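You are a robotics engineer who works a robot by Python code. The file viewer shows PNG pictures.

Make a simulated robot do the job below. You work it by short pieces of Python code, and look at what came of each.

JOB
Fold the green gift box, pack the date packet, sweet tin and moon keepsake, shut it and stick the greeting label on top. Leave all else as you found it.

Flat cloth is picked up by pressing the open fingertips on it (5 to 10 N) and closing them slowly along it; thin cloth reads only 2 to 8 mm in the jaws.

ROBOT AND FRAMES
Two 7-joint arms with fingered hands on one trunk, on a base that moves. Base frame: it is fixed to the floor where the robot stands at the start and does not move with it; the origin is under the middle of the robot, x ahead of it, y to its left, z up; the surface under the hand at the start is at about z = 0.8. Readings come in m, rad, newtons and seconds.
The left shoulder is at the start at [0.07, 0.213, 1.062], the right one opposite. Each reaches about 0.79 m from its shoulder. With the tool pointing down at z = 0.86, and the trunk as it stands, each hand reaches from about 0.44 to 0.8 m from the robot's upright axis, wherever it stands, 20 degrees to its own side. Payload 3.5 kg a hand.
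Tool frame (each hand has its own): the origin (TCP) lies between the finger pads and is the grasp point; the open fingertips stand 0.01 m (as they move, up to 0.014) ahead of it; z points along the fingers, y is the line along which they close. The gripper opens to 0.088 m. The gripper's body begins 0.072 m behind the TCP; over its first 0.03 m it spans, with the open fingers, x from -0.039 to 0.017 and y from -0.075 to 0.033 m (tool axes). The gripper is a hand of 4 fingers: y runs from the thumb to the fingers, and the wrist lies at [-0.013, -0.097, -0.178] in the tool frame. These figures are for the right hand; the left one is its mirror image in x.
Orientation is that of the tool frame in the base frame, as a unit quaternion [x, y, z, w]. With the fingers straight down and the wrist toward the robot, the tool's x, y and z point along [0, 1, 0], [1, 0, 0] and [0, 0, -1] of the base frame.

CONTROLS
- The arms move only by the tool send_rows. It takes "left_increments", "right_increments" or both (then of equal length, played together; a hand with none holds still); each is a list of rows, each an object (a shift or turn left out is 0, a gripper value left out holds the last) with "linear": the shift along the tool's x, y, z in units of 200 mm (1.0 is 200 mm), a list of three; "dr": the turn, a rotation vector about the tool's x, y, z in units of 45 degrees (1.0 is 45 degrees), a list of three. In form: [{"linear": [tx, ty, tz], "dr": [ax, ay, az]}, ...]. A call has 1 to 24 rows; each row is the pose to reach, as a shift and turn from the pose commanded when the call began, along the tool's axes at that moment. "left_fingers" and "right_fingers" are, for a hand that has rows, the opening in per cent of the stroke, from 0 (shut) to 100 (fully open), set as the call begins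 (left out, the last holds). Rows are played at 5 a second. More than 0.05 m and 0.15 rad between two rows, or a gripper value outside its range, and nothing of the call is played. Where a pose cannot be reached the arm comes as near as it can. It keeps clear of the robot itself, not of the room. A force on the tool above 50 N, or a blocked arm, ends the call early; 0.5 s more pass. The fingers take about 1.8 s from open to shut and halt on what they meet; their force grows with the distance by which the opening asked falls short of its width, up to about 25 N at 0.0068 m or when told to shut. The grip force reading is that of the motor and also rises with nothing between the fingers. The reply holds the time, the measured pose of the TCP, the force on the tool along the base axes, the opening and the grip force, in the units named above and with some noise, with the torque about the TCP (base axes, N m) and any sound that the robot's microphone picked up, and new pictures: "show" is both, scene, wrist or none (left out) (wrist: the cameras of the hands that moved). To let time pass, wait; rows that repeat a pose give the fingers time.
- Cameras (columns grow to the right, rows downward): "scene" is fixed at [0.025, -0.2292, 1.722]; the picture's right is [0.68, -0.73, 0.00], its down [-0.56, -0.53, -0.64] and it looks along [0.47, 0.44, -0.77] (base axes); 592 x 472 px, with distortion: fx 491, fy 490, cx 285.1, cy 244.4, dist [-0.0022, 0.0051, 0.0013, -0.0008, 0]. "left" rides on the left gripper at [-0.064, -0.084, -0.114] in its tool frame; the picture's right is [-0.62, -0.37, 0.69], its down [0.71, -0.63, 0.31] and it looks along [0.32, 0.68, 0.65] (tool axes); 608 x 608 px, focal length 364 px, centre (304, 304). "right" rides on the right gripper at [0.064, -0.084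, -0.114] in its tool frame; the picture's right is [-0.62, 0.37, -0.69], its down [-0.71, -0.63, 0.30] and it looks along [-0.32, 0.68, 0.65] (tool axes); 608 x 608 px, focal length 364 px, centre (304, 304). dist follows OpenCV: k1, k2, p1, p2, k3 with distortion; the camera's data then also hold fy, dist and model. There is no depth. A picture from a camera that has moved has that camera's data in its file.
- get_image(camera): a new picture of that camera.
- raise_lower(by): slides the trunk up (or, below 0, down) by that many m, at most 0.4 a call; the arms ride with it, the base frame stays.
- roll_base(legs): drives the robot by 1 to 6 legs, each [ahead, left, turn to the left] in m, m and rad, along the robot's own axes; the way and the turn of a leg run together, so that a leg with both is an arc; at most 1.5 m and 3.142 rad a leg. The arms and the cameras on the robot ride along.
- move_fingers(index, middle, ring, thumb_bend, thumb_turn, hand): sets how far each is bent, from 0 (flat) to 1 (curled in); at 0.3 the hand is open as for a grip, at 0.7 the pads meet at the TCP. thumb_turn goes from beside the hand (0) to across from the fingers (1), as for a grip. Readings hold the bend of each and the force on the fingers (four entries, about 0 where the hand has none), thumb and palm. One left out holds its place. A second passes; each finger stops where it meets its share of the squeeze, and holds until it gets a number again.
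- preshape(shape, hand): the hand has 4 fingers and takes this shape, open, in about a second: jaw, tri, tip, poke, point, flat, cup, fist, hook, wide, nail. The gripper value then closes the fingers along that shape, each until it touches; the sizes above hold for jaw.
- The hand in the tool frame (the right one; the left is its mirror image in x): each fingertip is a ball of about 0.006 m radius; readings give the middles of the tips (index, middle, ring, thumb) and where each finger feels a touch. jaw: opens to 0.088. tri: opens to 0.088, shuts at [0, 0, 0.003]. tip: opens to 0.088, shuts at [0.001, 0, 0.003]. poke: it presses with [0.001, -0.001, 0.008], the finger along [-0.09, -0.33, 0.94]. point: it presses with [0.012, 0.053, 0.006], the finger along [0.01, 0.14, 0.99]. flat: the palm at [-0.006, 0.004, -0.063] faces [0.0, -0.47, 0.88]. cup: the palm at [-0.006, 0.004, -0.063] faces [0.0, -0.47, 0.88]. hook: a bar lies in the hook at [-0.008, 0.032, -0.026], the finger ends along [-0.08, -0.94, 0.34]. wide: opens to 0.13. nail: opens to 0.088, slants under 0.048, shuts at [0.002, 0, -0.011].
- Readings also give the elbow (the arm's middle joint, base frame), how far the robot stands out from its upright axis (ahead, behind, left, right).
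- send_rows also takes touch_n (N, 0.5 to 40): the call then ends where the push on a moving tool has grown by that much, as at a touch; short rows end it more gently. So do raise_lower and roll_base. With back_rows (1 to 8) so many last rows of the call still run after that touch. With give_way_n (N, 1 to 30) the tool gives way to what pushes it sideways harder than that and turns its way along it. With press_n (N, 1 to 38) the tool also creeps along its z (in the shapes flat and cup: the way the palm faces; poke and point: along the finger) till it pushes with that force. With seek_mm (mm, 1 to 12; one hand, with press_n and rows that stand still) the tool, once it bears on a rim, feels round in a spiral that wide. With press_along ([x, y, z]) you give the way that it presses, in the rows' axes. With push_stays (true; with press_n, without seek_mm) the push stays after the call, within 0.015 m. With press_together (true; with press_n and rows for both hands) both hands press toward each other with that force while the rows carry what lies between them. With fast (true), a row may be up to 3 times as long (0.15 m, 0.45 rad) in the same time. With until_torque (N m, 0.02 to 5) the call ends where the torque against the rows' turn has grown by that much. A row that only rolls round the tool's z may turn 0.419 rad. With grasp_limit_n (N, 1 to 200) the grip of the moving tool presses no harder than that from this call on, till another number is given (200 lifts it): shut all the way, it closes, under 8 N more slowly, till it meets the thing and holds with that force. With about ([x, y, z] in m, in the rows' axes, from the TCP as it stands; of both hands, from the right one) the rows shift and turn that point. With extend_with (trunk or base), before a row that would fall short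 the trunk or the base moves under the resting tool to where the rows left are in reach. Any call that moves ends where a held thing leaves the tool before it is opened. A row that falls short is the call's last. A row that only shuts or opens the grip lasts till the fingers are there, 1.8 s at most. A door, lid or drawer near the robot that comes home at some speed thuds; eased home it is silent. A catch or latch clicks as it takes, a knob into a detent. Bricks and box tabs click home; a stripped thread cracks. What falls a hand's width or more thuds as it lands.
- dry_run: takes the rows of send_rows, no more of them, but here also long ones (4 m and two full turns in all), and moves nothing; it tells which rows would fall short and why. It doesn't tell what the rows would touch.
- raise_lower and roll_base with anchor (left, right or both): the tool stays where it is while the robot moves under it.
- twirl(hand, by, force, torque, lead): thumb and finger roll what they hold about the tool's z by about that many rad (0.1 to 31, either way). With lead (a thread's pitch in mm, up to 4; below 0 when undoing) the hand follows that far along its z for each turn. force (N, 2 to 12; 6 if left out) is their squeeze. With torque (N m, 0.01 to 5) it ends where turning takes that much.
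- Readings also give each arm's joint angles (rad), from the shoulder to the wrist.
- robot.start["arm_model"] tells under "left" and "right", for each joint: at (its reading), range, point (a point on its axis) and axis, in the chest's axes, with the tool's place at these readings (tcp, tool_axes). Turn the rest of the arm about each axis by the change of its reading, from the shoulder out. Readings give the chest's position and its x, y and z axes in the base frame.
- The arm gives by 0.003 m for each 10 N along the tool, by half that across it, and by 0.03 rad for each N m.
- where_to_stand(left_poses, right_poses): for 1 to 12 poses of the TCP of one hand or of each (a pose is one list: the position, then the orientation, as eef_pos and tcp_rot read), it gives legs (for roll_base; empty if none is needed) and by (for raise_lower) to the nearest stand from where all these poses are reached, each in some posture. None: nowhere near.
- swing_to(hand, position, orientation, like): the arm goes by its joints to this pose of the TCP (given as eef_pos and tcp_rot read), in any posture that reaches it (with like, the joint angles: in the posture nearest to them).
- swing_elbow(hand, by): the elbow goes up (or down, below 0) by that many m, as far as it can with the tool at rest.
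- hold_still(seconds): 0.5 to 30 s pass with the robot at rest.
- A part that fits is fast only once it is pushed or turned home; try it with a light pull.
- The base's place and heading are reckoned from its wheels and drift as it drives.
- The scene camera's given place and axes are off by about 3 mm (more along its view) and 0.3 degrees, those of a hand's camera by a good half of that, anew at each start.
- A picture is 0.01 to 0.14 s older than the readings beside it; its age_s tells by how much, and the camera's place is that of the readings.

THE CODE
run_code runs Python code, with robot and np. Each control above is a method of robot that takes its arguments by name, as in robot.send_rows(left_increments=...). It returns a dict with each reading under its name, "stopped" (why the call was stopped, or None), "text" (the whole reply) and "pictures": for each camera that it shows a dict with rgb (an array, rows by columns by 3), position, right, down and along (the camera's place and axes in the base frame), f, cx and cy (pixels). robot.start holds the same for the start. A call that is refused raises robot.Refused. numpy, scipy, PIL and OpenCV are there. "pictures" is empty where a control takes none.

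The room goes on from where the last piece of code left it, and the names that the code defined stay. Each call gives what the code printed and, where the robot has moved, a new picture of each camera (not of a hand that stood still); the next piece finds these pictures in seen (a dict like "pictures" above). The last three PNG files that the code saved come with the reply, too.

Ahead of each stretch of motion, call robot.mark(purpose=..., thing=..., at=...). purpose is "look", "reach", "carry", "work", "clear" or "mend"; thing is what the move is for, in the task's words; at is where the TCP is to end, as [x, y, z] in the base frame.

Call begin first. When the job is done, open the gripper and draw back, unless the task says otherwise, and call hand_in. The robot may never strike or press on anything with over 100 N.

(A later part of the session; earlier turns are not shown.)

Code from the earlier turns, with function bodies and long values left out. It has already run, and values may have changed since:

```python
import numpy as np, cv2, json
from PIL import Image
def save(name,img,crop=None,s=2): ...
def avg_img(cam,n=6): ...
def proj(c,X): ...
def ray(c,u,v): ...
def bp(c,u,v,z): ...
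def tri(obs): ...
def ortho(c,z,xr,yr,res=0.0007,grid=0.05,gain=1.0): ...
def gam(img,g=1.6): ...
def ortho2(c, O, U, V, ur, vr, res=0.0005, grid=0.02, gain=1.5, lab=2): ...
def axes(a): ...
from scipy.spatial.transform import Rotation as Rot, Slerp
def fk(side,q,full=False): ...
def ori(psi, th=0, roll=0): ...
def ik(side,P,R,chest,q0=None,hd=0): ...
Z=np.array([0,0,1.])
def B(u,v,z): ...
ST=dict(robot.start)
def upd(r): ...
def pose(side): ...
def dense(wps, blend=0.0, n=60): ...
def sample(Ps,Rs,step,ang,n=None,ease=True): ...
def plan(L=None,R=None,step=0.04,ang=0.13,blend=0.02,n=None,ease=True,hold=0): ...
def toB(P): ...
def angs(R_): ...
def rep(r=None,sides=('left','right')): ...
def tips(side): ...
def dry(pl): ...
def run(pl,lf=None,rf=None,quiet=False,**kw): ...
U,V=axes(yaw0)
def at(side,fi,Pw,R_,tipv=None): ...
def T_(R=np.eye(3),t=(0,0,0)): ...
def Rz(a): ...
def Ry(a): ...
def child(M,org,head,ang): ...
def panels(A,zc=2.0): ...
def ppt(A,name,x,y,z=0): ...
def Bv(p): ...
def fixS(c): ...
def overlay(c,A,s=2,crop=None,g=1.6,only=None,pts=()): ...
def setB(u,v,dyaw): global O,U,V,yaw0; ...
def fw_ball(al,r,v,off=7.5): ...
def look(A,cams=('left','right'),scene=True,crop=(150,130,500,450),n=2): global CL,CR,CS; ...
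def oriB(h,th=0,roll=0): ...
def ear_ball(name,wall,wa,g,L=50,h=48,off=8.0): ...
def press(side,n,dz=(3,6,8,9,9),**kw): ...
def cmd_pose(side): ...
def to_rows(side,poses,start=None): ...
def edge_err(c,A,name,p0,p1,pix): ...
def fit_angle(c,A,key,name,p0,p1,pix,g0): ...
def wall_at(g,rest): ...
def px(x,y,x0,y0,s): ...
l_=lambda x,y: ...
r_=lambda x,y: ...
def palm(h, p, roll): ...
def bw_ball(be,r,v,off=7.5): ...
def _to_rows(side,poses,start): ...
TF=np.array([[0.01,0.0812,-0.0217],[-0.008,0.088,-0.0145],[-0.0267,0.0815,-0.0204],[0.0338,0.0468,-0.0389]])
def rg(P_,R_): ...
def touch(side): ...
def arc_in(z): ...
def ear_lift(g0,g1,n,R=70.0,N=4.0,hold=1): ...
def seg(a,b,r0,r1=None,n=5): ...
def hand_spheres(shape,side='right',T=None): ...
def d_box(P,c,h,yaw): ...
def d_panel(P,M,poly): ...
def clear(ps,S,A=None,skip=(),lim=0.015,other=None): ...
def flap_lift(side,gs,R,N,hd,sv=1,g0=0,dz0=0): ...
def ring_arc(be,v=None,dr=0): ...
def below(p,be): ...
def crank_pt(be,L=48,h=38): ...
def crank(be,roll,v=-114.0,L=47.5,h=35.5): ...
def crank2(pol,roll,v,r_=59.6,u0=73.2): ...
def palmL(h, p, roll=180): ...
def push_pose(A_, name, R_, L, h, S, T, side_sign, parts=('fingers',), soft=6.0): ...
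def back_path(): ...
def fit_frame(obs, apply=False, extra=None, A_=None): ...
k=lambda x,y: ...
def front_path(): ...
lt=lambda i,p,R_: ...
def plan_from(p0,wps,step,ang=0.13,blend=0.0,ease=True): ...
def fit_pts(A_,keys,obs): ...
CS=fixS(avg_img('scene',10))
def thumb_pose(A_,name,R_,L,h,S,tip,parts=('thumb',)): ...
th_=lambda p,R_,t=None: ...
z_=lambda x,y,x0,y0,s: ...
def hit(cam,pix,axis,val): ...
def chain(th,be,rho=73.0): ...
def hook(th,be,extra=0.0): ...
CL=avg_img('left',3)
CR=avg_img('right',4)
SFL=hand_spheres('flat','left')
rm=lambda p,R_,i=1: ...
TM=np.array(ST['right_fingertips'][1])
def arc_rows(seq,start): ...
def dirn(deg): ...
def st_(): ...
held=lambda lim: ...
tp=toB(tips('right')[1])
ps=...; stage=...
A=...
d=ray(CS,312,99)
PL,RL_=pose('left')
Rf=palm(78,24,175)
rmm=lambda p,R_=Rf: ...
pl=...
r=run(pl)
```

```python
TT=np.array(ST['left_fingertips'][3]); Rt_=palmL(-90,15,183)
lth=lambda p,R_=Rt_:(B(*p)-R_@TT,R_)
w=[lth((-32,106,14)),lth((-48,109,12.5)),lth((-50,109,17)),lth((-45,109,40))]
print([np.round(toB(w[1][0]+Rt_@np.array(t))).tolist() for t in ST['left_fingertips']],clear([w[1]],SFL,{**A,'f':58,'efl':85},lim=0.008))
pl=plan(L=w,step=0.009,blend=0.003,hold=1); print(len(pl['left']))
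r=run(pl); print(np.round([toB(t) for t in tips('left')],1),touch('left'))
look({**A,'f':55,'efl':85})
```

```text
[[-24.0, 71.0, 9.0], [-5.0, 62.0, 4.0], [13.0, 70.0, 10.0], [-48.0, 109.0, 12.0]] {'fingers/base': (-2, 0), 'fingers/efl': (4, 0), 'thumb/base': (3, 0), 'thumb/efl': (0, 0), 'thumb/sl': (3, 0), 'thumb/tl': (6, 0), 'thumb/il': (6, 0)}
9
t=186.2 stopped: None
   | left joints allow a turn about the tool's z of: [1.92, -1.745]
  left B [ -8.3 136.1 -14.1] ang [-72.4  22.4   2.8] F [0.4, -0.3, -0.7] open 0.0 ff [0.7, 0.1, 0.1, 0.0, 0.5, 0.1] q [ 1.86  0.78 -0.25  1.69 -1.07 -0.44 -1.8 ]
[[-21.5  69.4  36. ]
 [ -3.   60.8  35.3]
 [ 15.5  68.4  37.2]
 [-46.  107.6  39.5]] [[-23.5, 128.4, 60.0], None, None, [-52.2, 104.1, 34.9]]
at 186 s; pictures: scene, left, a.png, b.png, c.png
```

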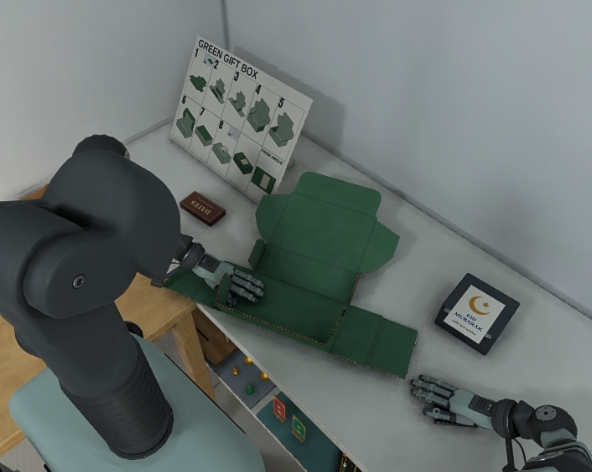

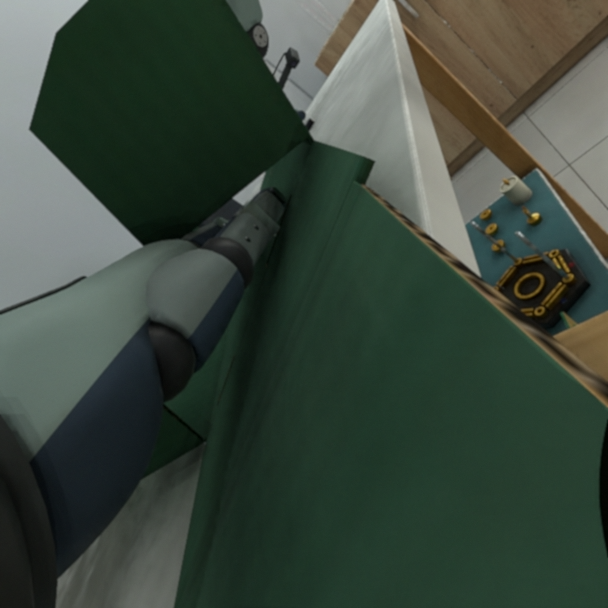

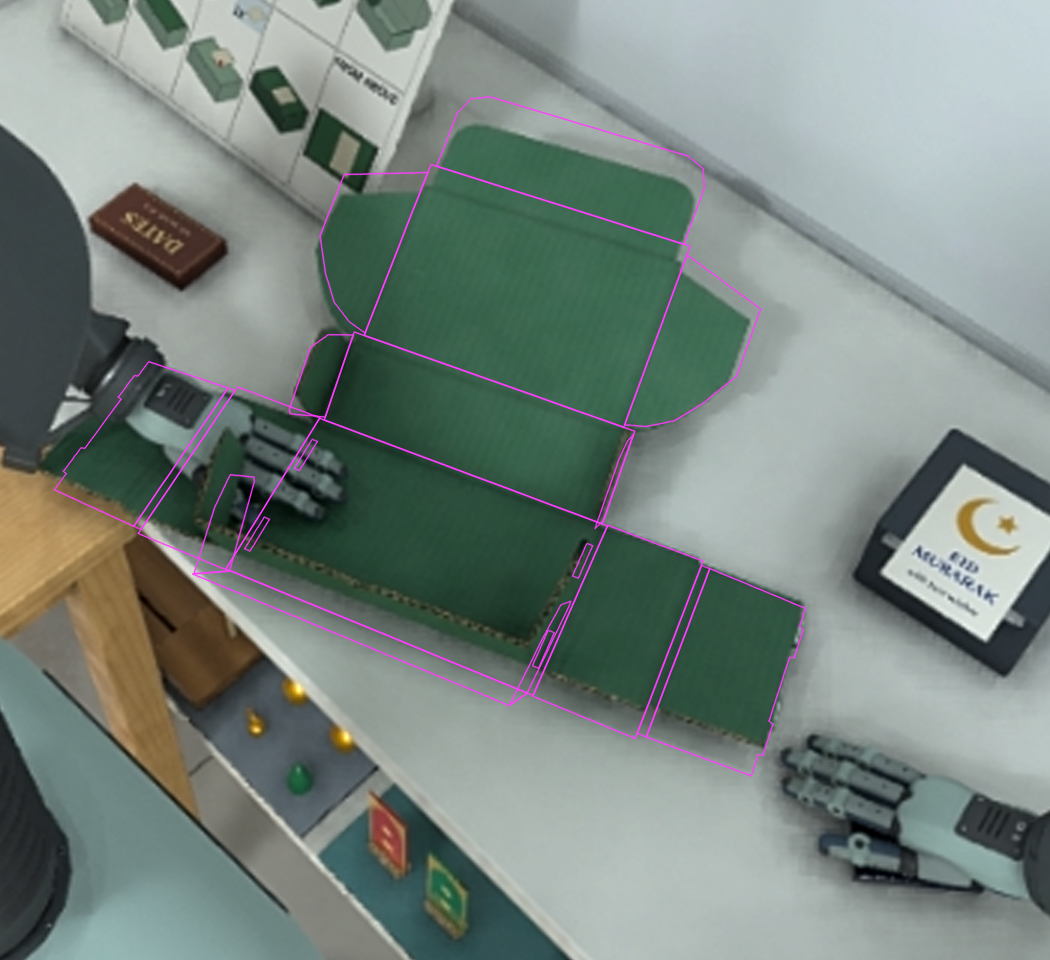

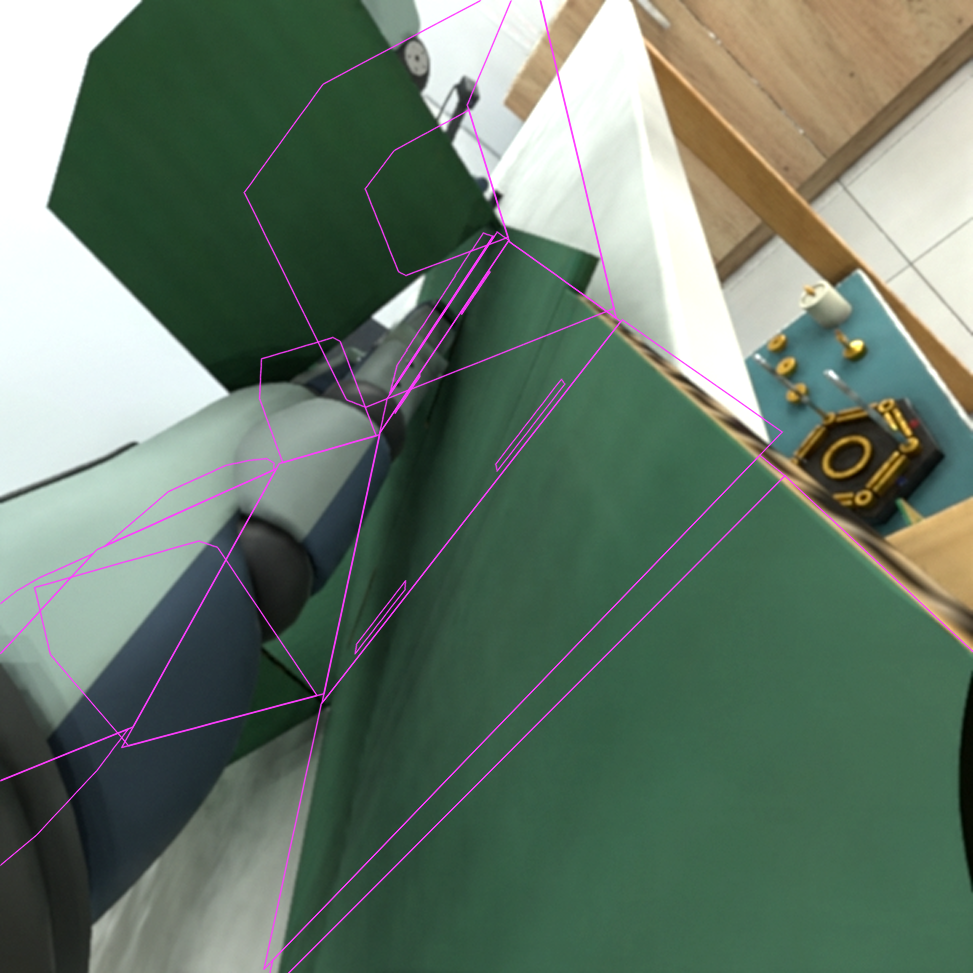

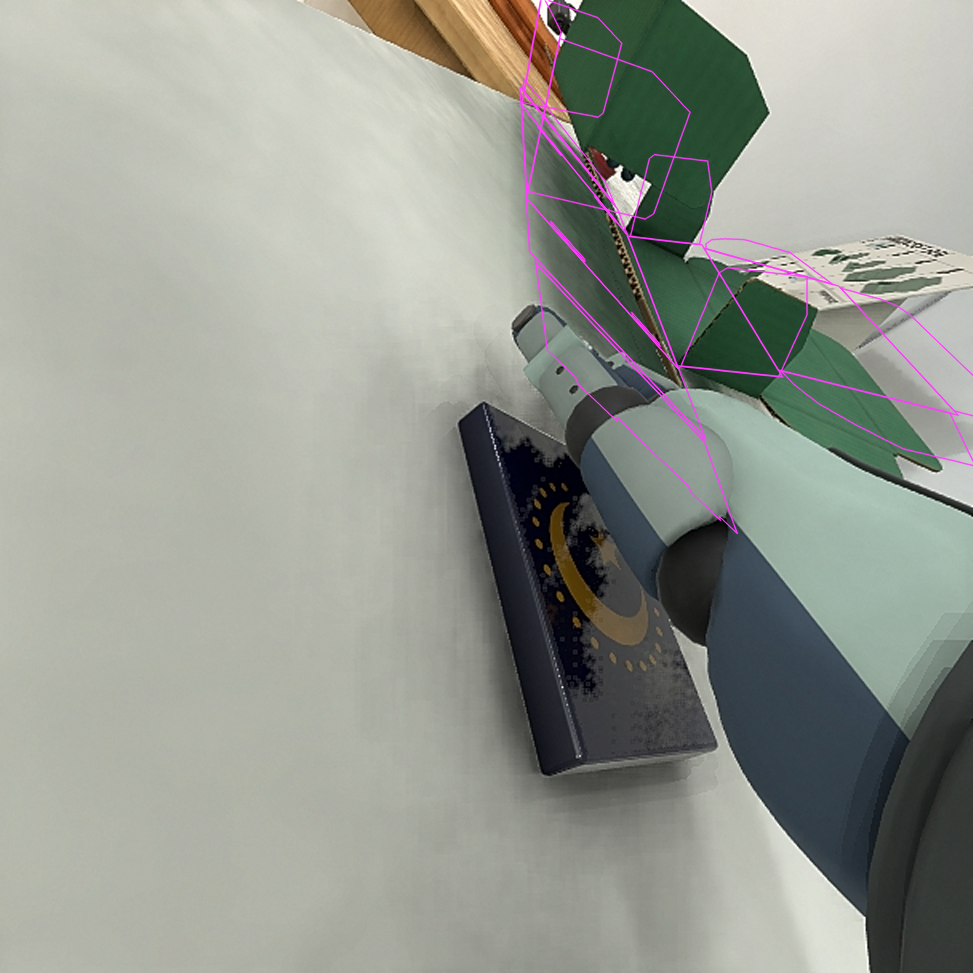

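```python
robot.mark(purpose='reach',thing='green gift box, under the right side panel',at=[round(float(x),3) for x in rmm((-44,-247,8))[0]])
r=run(plan(R=[rmm((-45,-276,8)),rmm((-44,-247,8.5))],step=0.014,blend=0.004),quiet=True); st_()
RLb=palmL(-90,20,180); Lb=lt(1,(6,57,10),RLb)
robot.mark(purpose='work',thing='green gift box, pin the base',at=[round(float(x),3) for x in Lb[0]])
r=run(plan(L=[lt(1,(4,57,14),RLb)],step=0.009),quiet=True)
r=press('left',22,dz=(3,6,8,8,8)); print(np.round([toB(t) for t in tips('left')],1),touch('left')); st_()
look({**A,'f':62,'efl':85,'sr':6,'tr':2,'ir':2})
```

```text
tip [ -44.1 -245.5   12. ] [None, [-43.5, -244.1, 7.8], None] F(u,v,z) [ 0.3  0.7 -0.1]
t=190.0 stopped: None
   | left joints allow a turn about the tool's z of: [2.094, -1.745]
  left B [ -1.8 135.  -44.8] ang [-71.6  20.2   0.7] F [-1.3, 1.5, 16.0] open 0.0 ff [3.9, 6.2, 4.7, 0.1, 0.7, 0.0] q [ 1.73  0.76 -0.16  1.58 -1.03 -0.42 -1.74]
[[-12.8  65.    6.4]
 [  6.2  55.    6.2]
 [ 26.4  64.3   6.8]
 [-36.8 103.3   8.1]] [[-12.6, 65.7, 3.0], [7.2, 56.2, 2.9], [24.4, 64.6, 3.0], [-36.3, 104.3, 2.1]]
   tip [ -47.  -248.6   10.3] [None, [-49.4, -266.7, 32.6], None] F(u,v,z) [-0.8 -0.4 -0.2]
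at 190 s; pictures: scene, right, left, a.png, b.png, c.png
```

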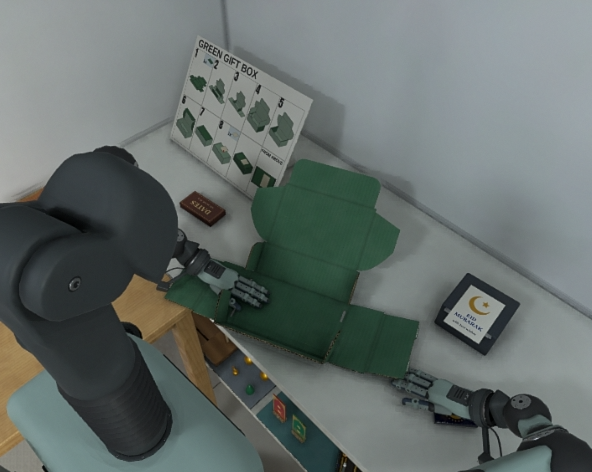

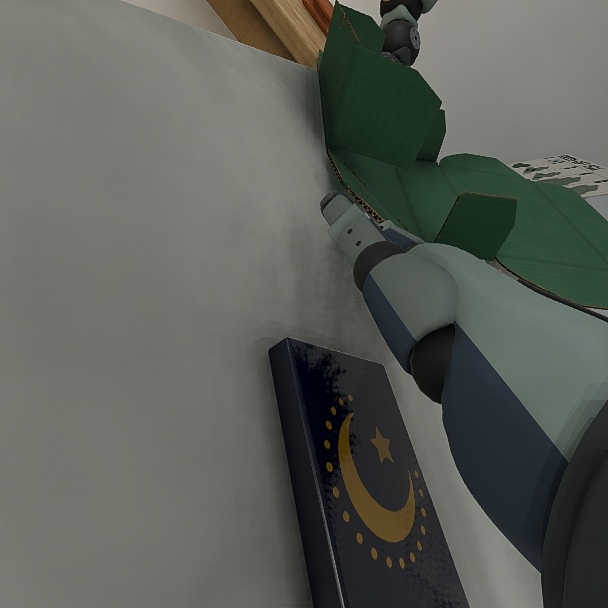

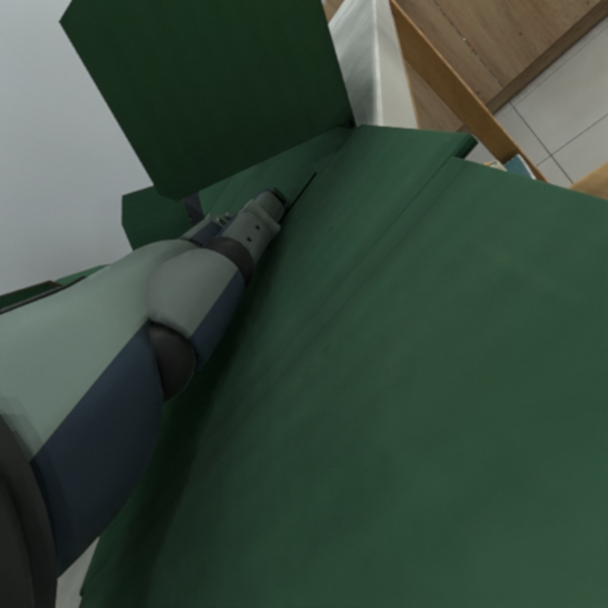

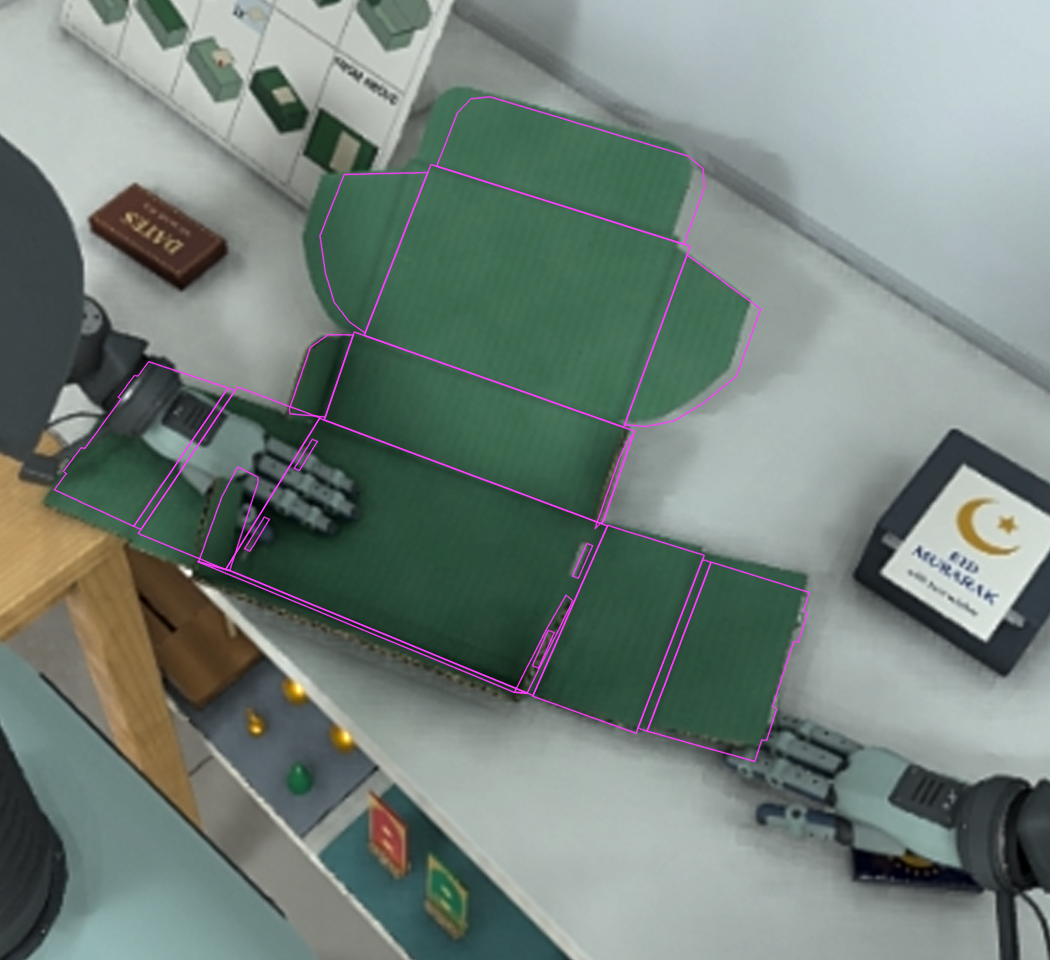

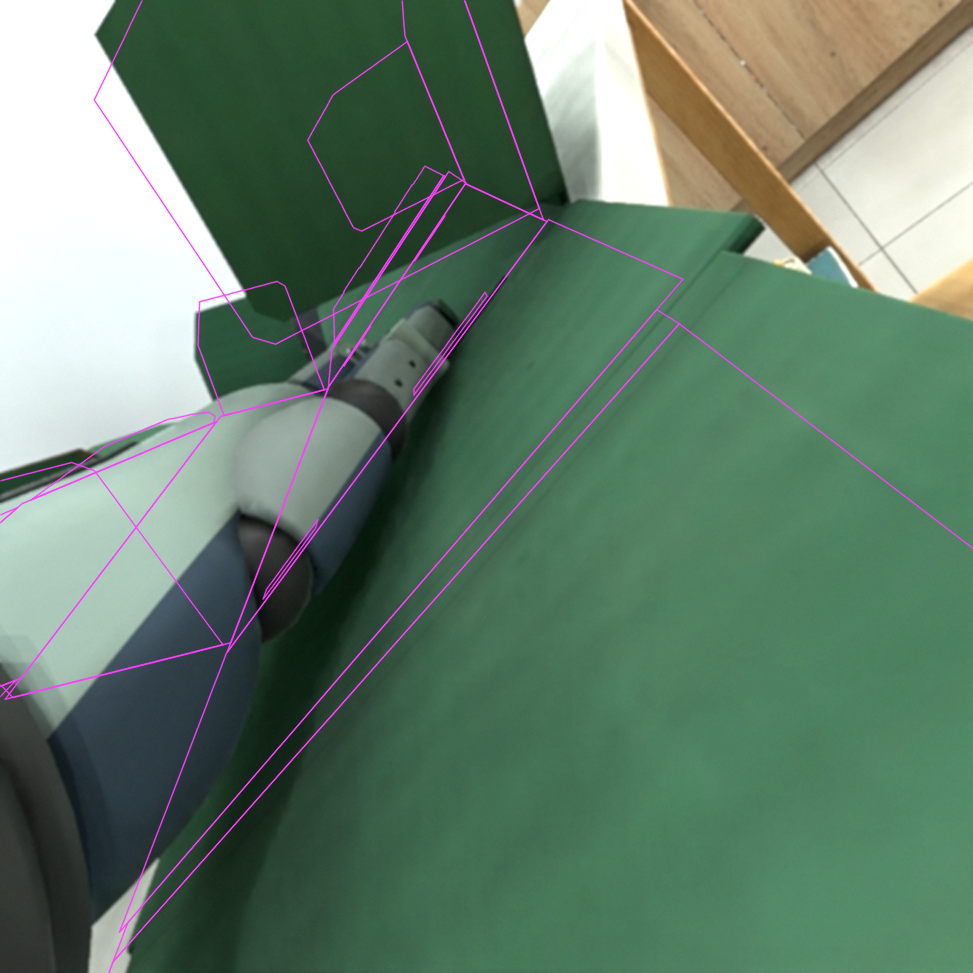

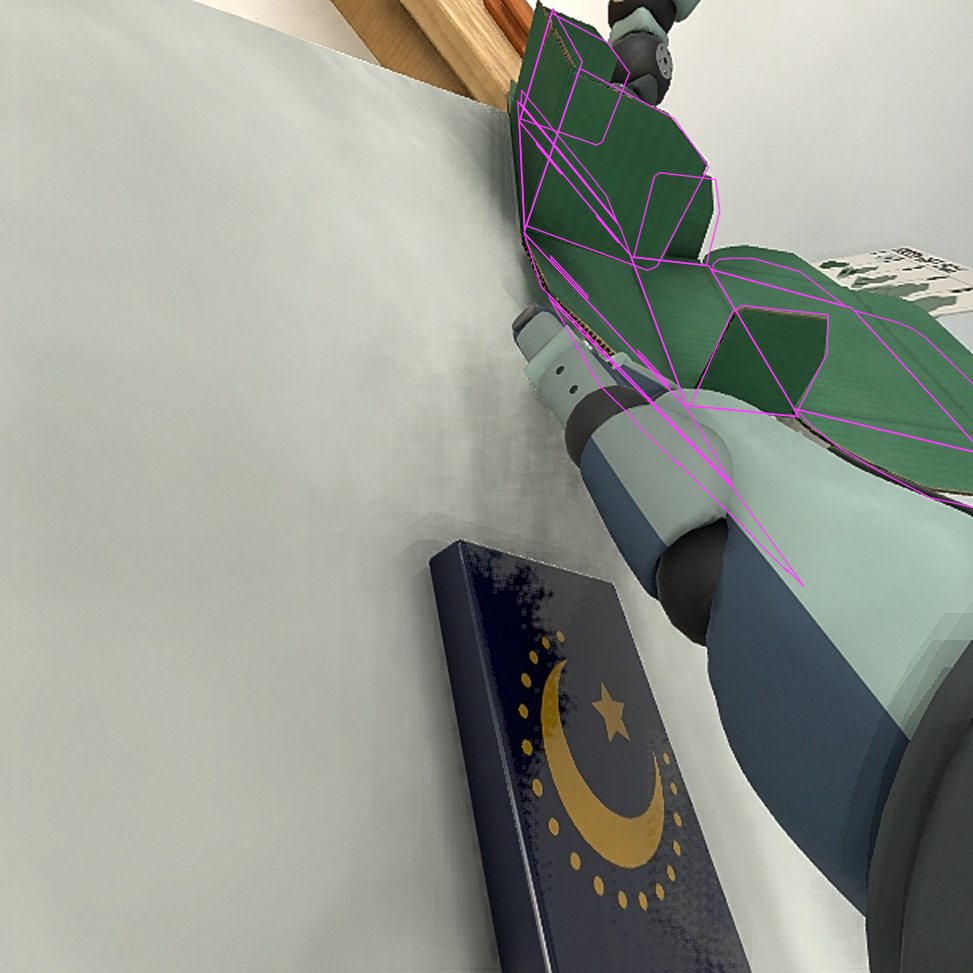

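```python
obs=[(CL,k(755,215),(-75,191.5,2.5)),(CL,k(570,203),(-75,118.5,2.5)),(CL,k(504,277),(-54,112.2,2.5)),(CR,k(526,236),(-75,-118.5,2.5)),(CS,z_(45,503,150,130,3),(-68,268.8,2.5)),(CS,z_(604,521,150,130,3),(75,-118.5,2.5))]
x=fit_frame(obs,True)
A={**A,'f':61,'efl':85,'efr':82,'b':40}
Image.fromarray(overlay(CS,{**A,'sr':9,'tr':3,'ir':3},3,(150,130,500,450),1.4)).save('a.png'); st_()
# path of the middle fingertip: 7 mm off the inner wall's outer face, rho from its hinge
def tip_on(th,be,rho,off=7.5):
    a=np.radians(th+be); c=chain(th,be,rho)+off*np.array([-np.sin(a),-np.cos(a)]); return c
seq=[(10,6,52),(20,14,52),(32,24,53),(45,32,54),(58,38,55),(72,45,55),(85,54,54)]
for s_ in seq: print(s_,np.round(tip_on(*s_)+[-118.5,0]))
```

```text
du,dv,dyaw [-2.1   2.22  2.03] res mm [[-1.0, -0.6], [-0.4, -1.7], [-0.2, -0.8], [-0.1, 0.2], [0.5, -1.1], [-1.7, -0.2]]
O [0.4389 0.1468 0.8   ] yaw 20.369696444525818
   tip [ -53.7 -249.1   10.3] [None, [-56.8, -267.0, 32.6], None] F(u,v,z) [-0.8 -0.4 -0.2]
(10, 6, 52) [-249.   23.]
(20, 14, 52) [-240.   53.]
(32, 24, 53) [-221.   85.]
(45, 32, 54) [-193.  110.]
(58, 38, 55) [-160.  126.]
(72, 45, 55) [-122.  130.]
(85, 54, 54) [-87. 122.]
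at 190 s; pictures: a.png
```

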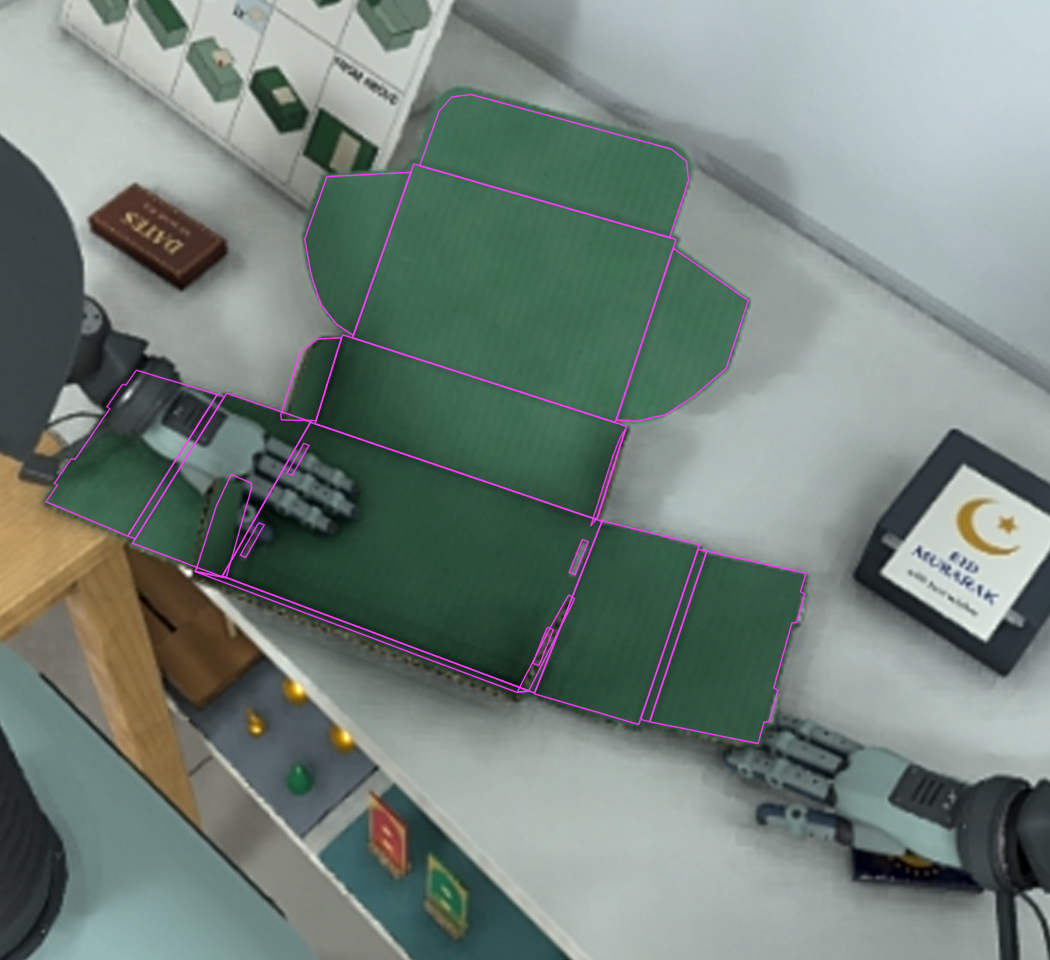

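```python
Rf=cmd_pose('right')[1]; TM=np.array(ST['right_fingertips'][1]); rmm=lambda p,R_=None:(B(*p)-(Rf if R_ is None else R_)@TM,Rf if R_ is None else R_)
w=[rmm((np.interp(i,[0,6],[-53,-47]),tip_on(*s_)[0]-118.5,tip_on(*s_)[1])) for i,s_ in enumerate(seq)]
pl=plan(R=w,step=0.018,blend=0.008,hold=2); print(len(pl['right']),dry(plan(R=w,step=0.04)))
robot.mark(purpose='work',thing='green gift box, crease the right side wall',at=[round(float(x),3) for x in w[-1][0]])
r=run(pl); st_(); rep(None,('left',))
look({**A,'sr':85,'tr':27,'ir':27})
```

```text
16 every row is in reach
right fingertips at the last pose, as now bent (base frame): [[0.409, 0.039, 0.926], [0.425, 0.049, 0.922], [0.445, 0.044, 0.924], [0.388, 0.002, 0.939]]
t=193.7 stopped: None
   | right joints allow a turn about the tool's z of: [2.269, -1.92]
  right B [ -79.2 -161.4   88.5] ang [94.4 13.6  4.7] F [0.4, -1.0, 1.0] open 0.0804 ff [0.0, 1.4, 0.0, 0.0, 0.0, 0.0] q [ 2.12  0.26  0.25  1.83 -0.58 -0.44 -1.44]
   tip [-43.6 -84.1 128.1] [None, [-45.8, -76.6, 129.3], None] F(u,v,z) [ 0.  -1.1  1. ]
  left B [  5.6 130.8 -42.3] ang [-71.8  21.3   0.9] F [0.5, -0.7, 23.3] open 0.0807 ff [7.5, 10.4, 5.1, 0.1, 0.0, 0.0] q [ 1.72  0.76 -0.15  1.57 -1.05 -0.43 -1.74]
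at 194 s; pictures: scene, right, left, a.png, b.png, c.png
```

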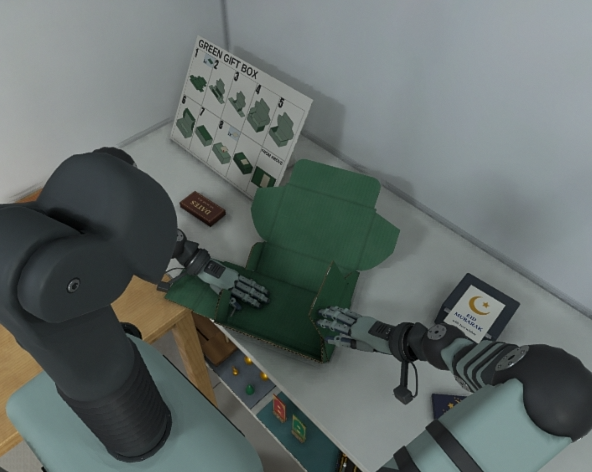

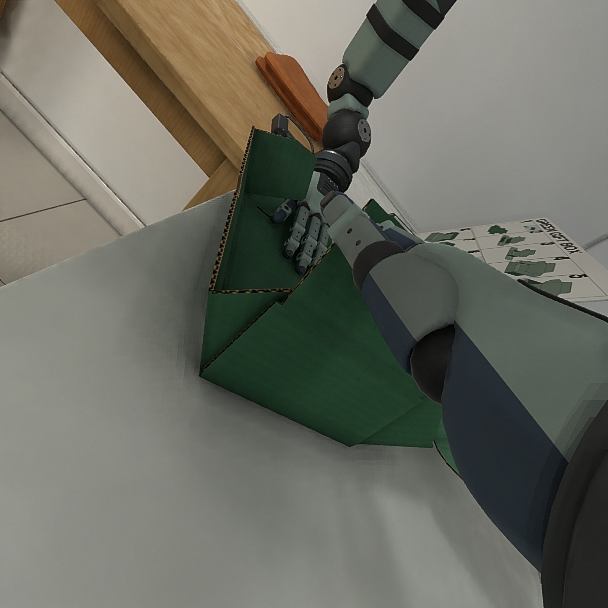

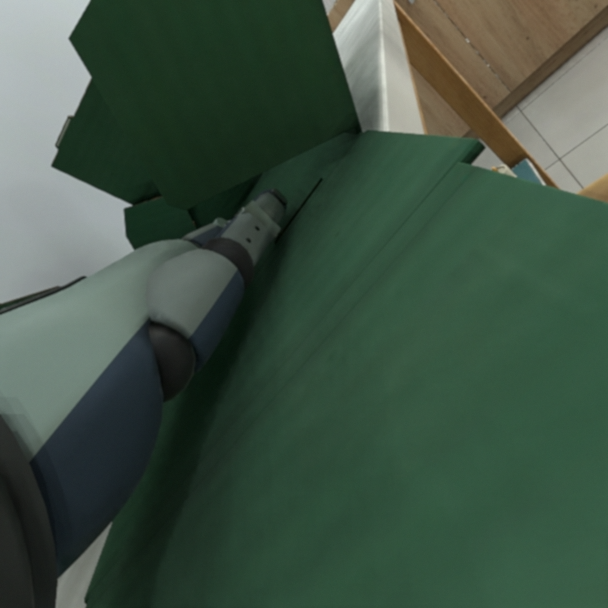

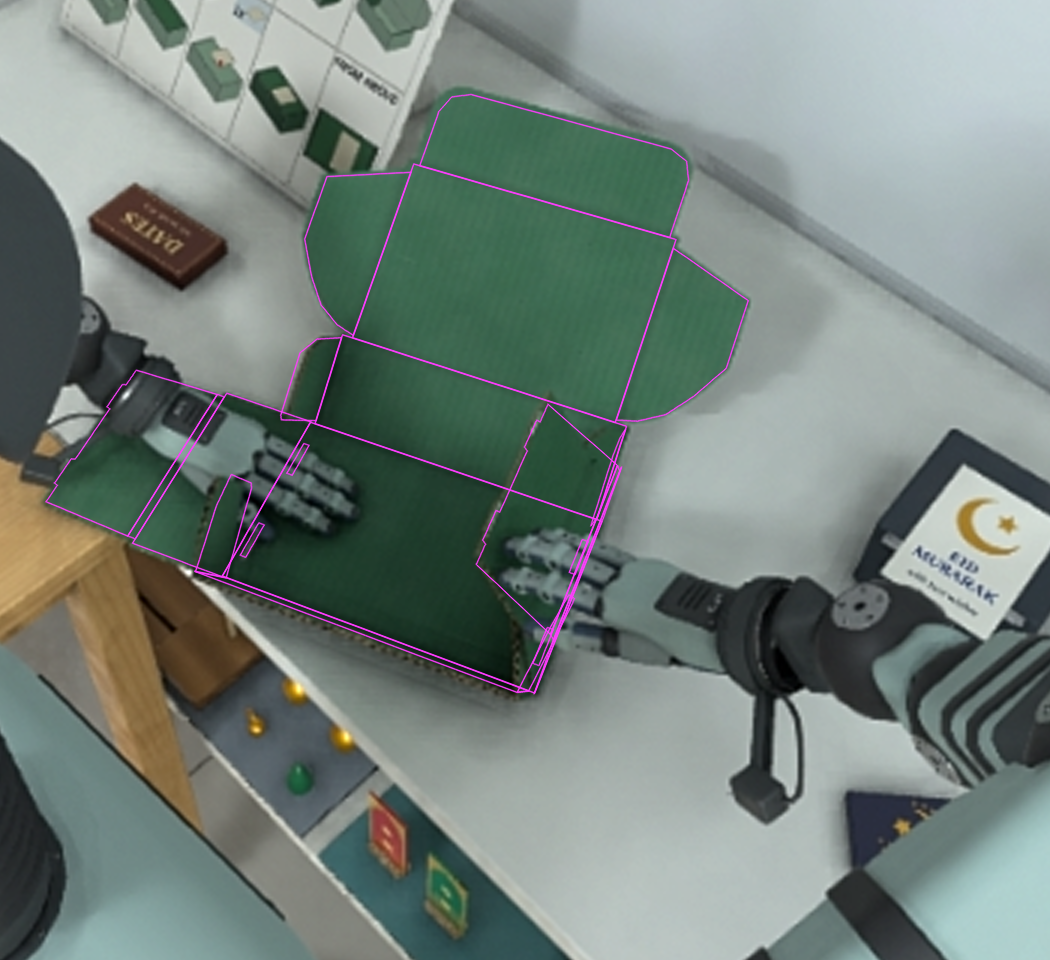

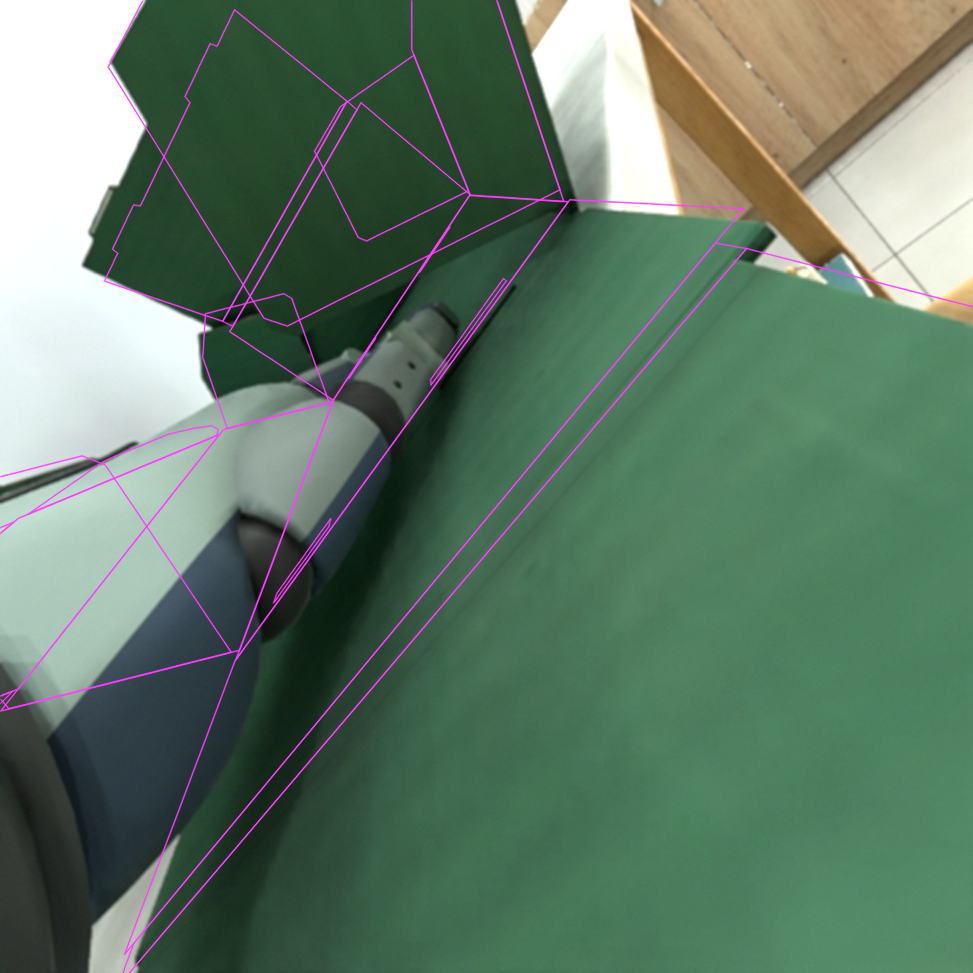

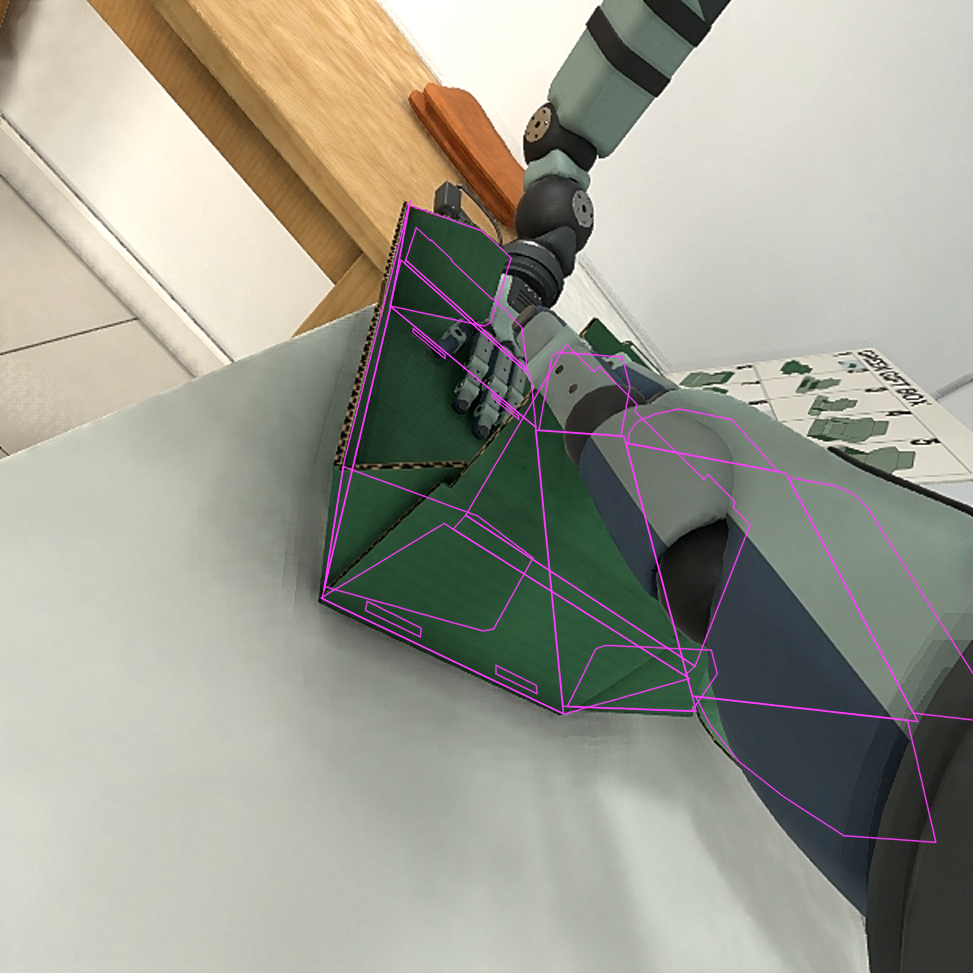

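```python
Af=fit_pts({**A,'sr':98,'tr':11,'ir':11},['sr','tr'],[(CR,k(441,483),'sr',(73,-75,0)),(CL,k(83,266),'ir',(71,68,0)),(CS,z_(548,394,150,130,3),'ir',(71,68,0))])
seq2=[(110,22,53),(124,23,51),(140,24,49)]
w=[rmm((-45,tip_on(*s_)[0]-118.5,tip_on(*s_)[1])) for s_ in seq2]; print([np.round(tip_on(*s_)+[-118.5,0]).tolist() for s_ in seq2])
pl=plan(R=w,step=0.018,blend=0.008,hold=3)
robot.mark(purpose='work',thing='green gift box, crease the right side wall',at=[round(float(x),3) for x in w[-1][0]])
r=run(pl); st_(); rep(None,('left',))
look({**A,'sr':140,'tr':12,'ir':12})
```

```text
{'sr': np.float64(97.8), 'tr': np.float64(14.0)} [[0.8, 2.2], [-2.4, -0.1], [-0.5, -0.8]]
[[-60.0, 120.0], [-34.0, 101.0], [-12.0, 73.0]]
t=196.2 stopped: None
   | right joints allow a turn about the tool's z of: [2.269, -1.745]
  right B [-78.4 -88.   38.7] ang [94.4 13.7  4.6] F [0.2, 0.8, 1.3] open 0.0804 ff [0.0, 1.1, 0.7, 0.0, 0.1, 0.0] q [ 1.96  0.1   0.35  1.79 -0.55 -0.24 -1.42]
   tip [-44.4 -11.1  75.1] [None, [-44.2, -11.0, 70.6], [-28.6, -24.2, 71.2]] F(u,v,z) [0.5 0.7 1.3]
  left B [  5.8 130.8 -42.2] ang [-72.   20.9   0.9] F [-0.7, -1.2, 22.9] open 0.0001 ff [7.8, 10.1, 4.7, 0.1, 0.0, 0.0] q [ 1.72  0.76 -0.15  1.57 -1.05 -0.43 -1.74]
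at 196 s; pictures: scene, right, left, a.png, b.png, c.png
```

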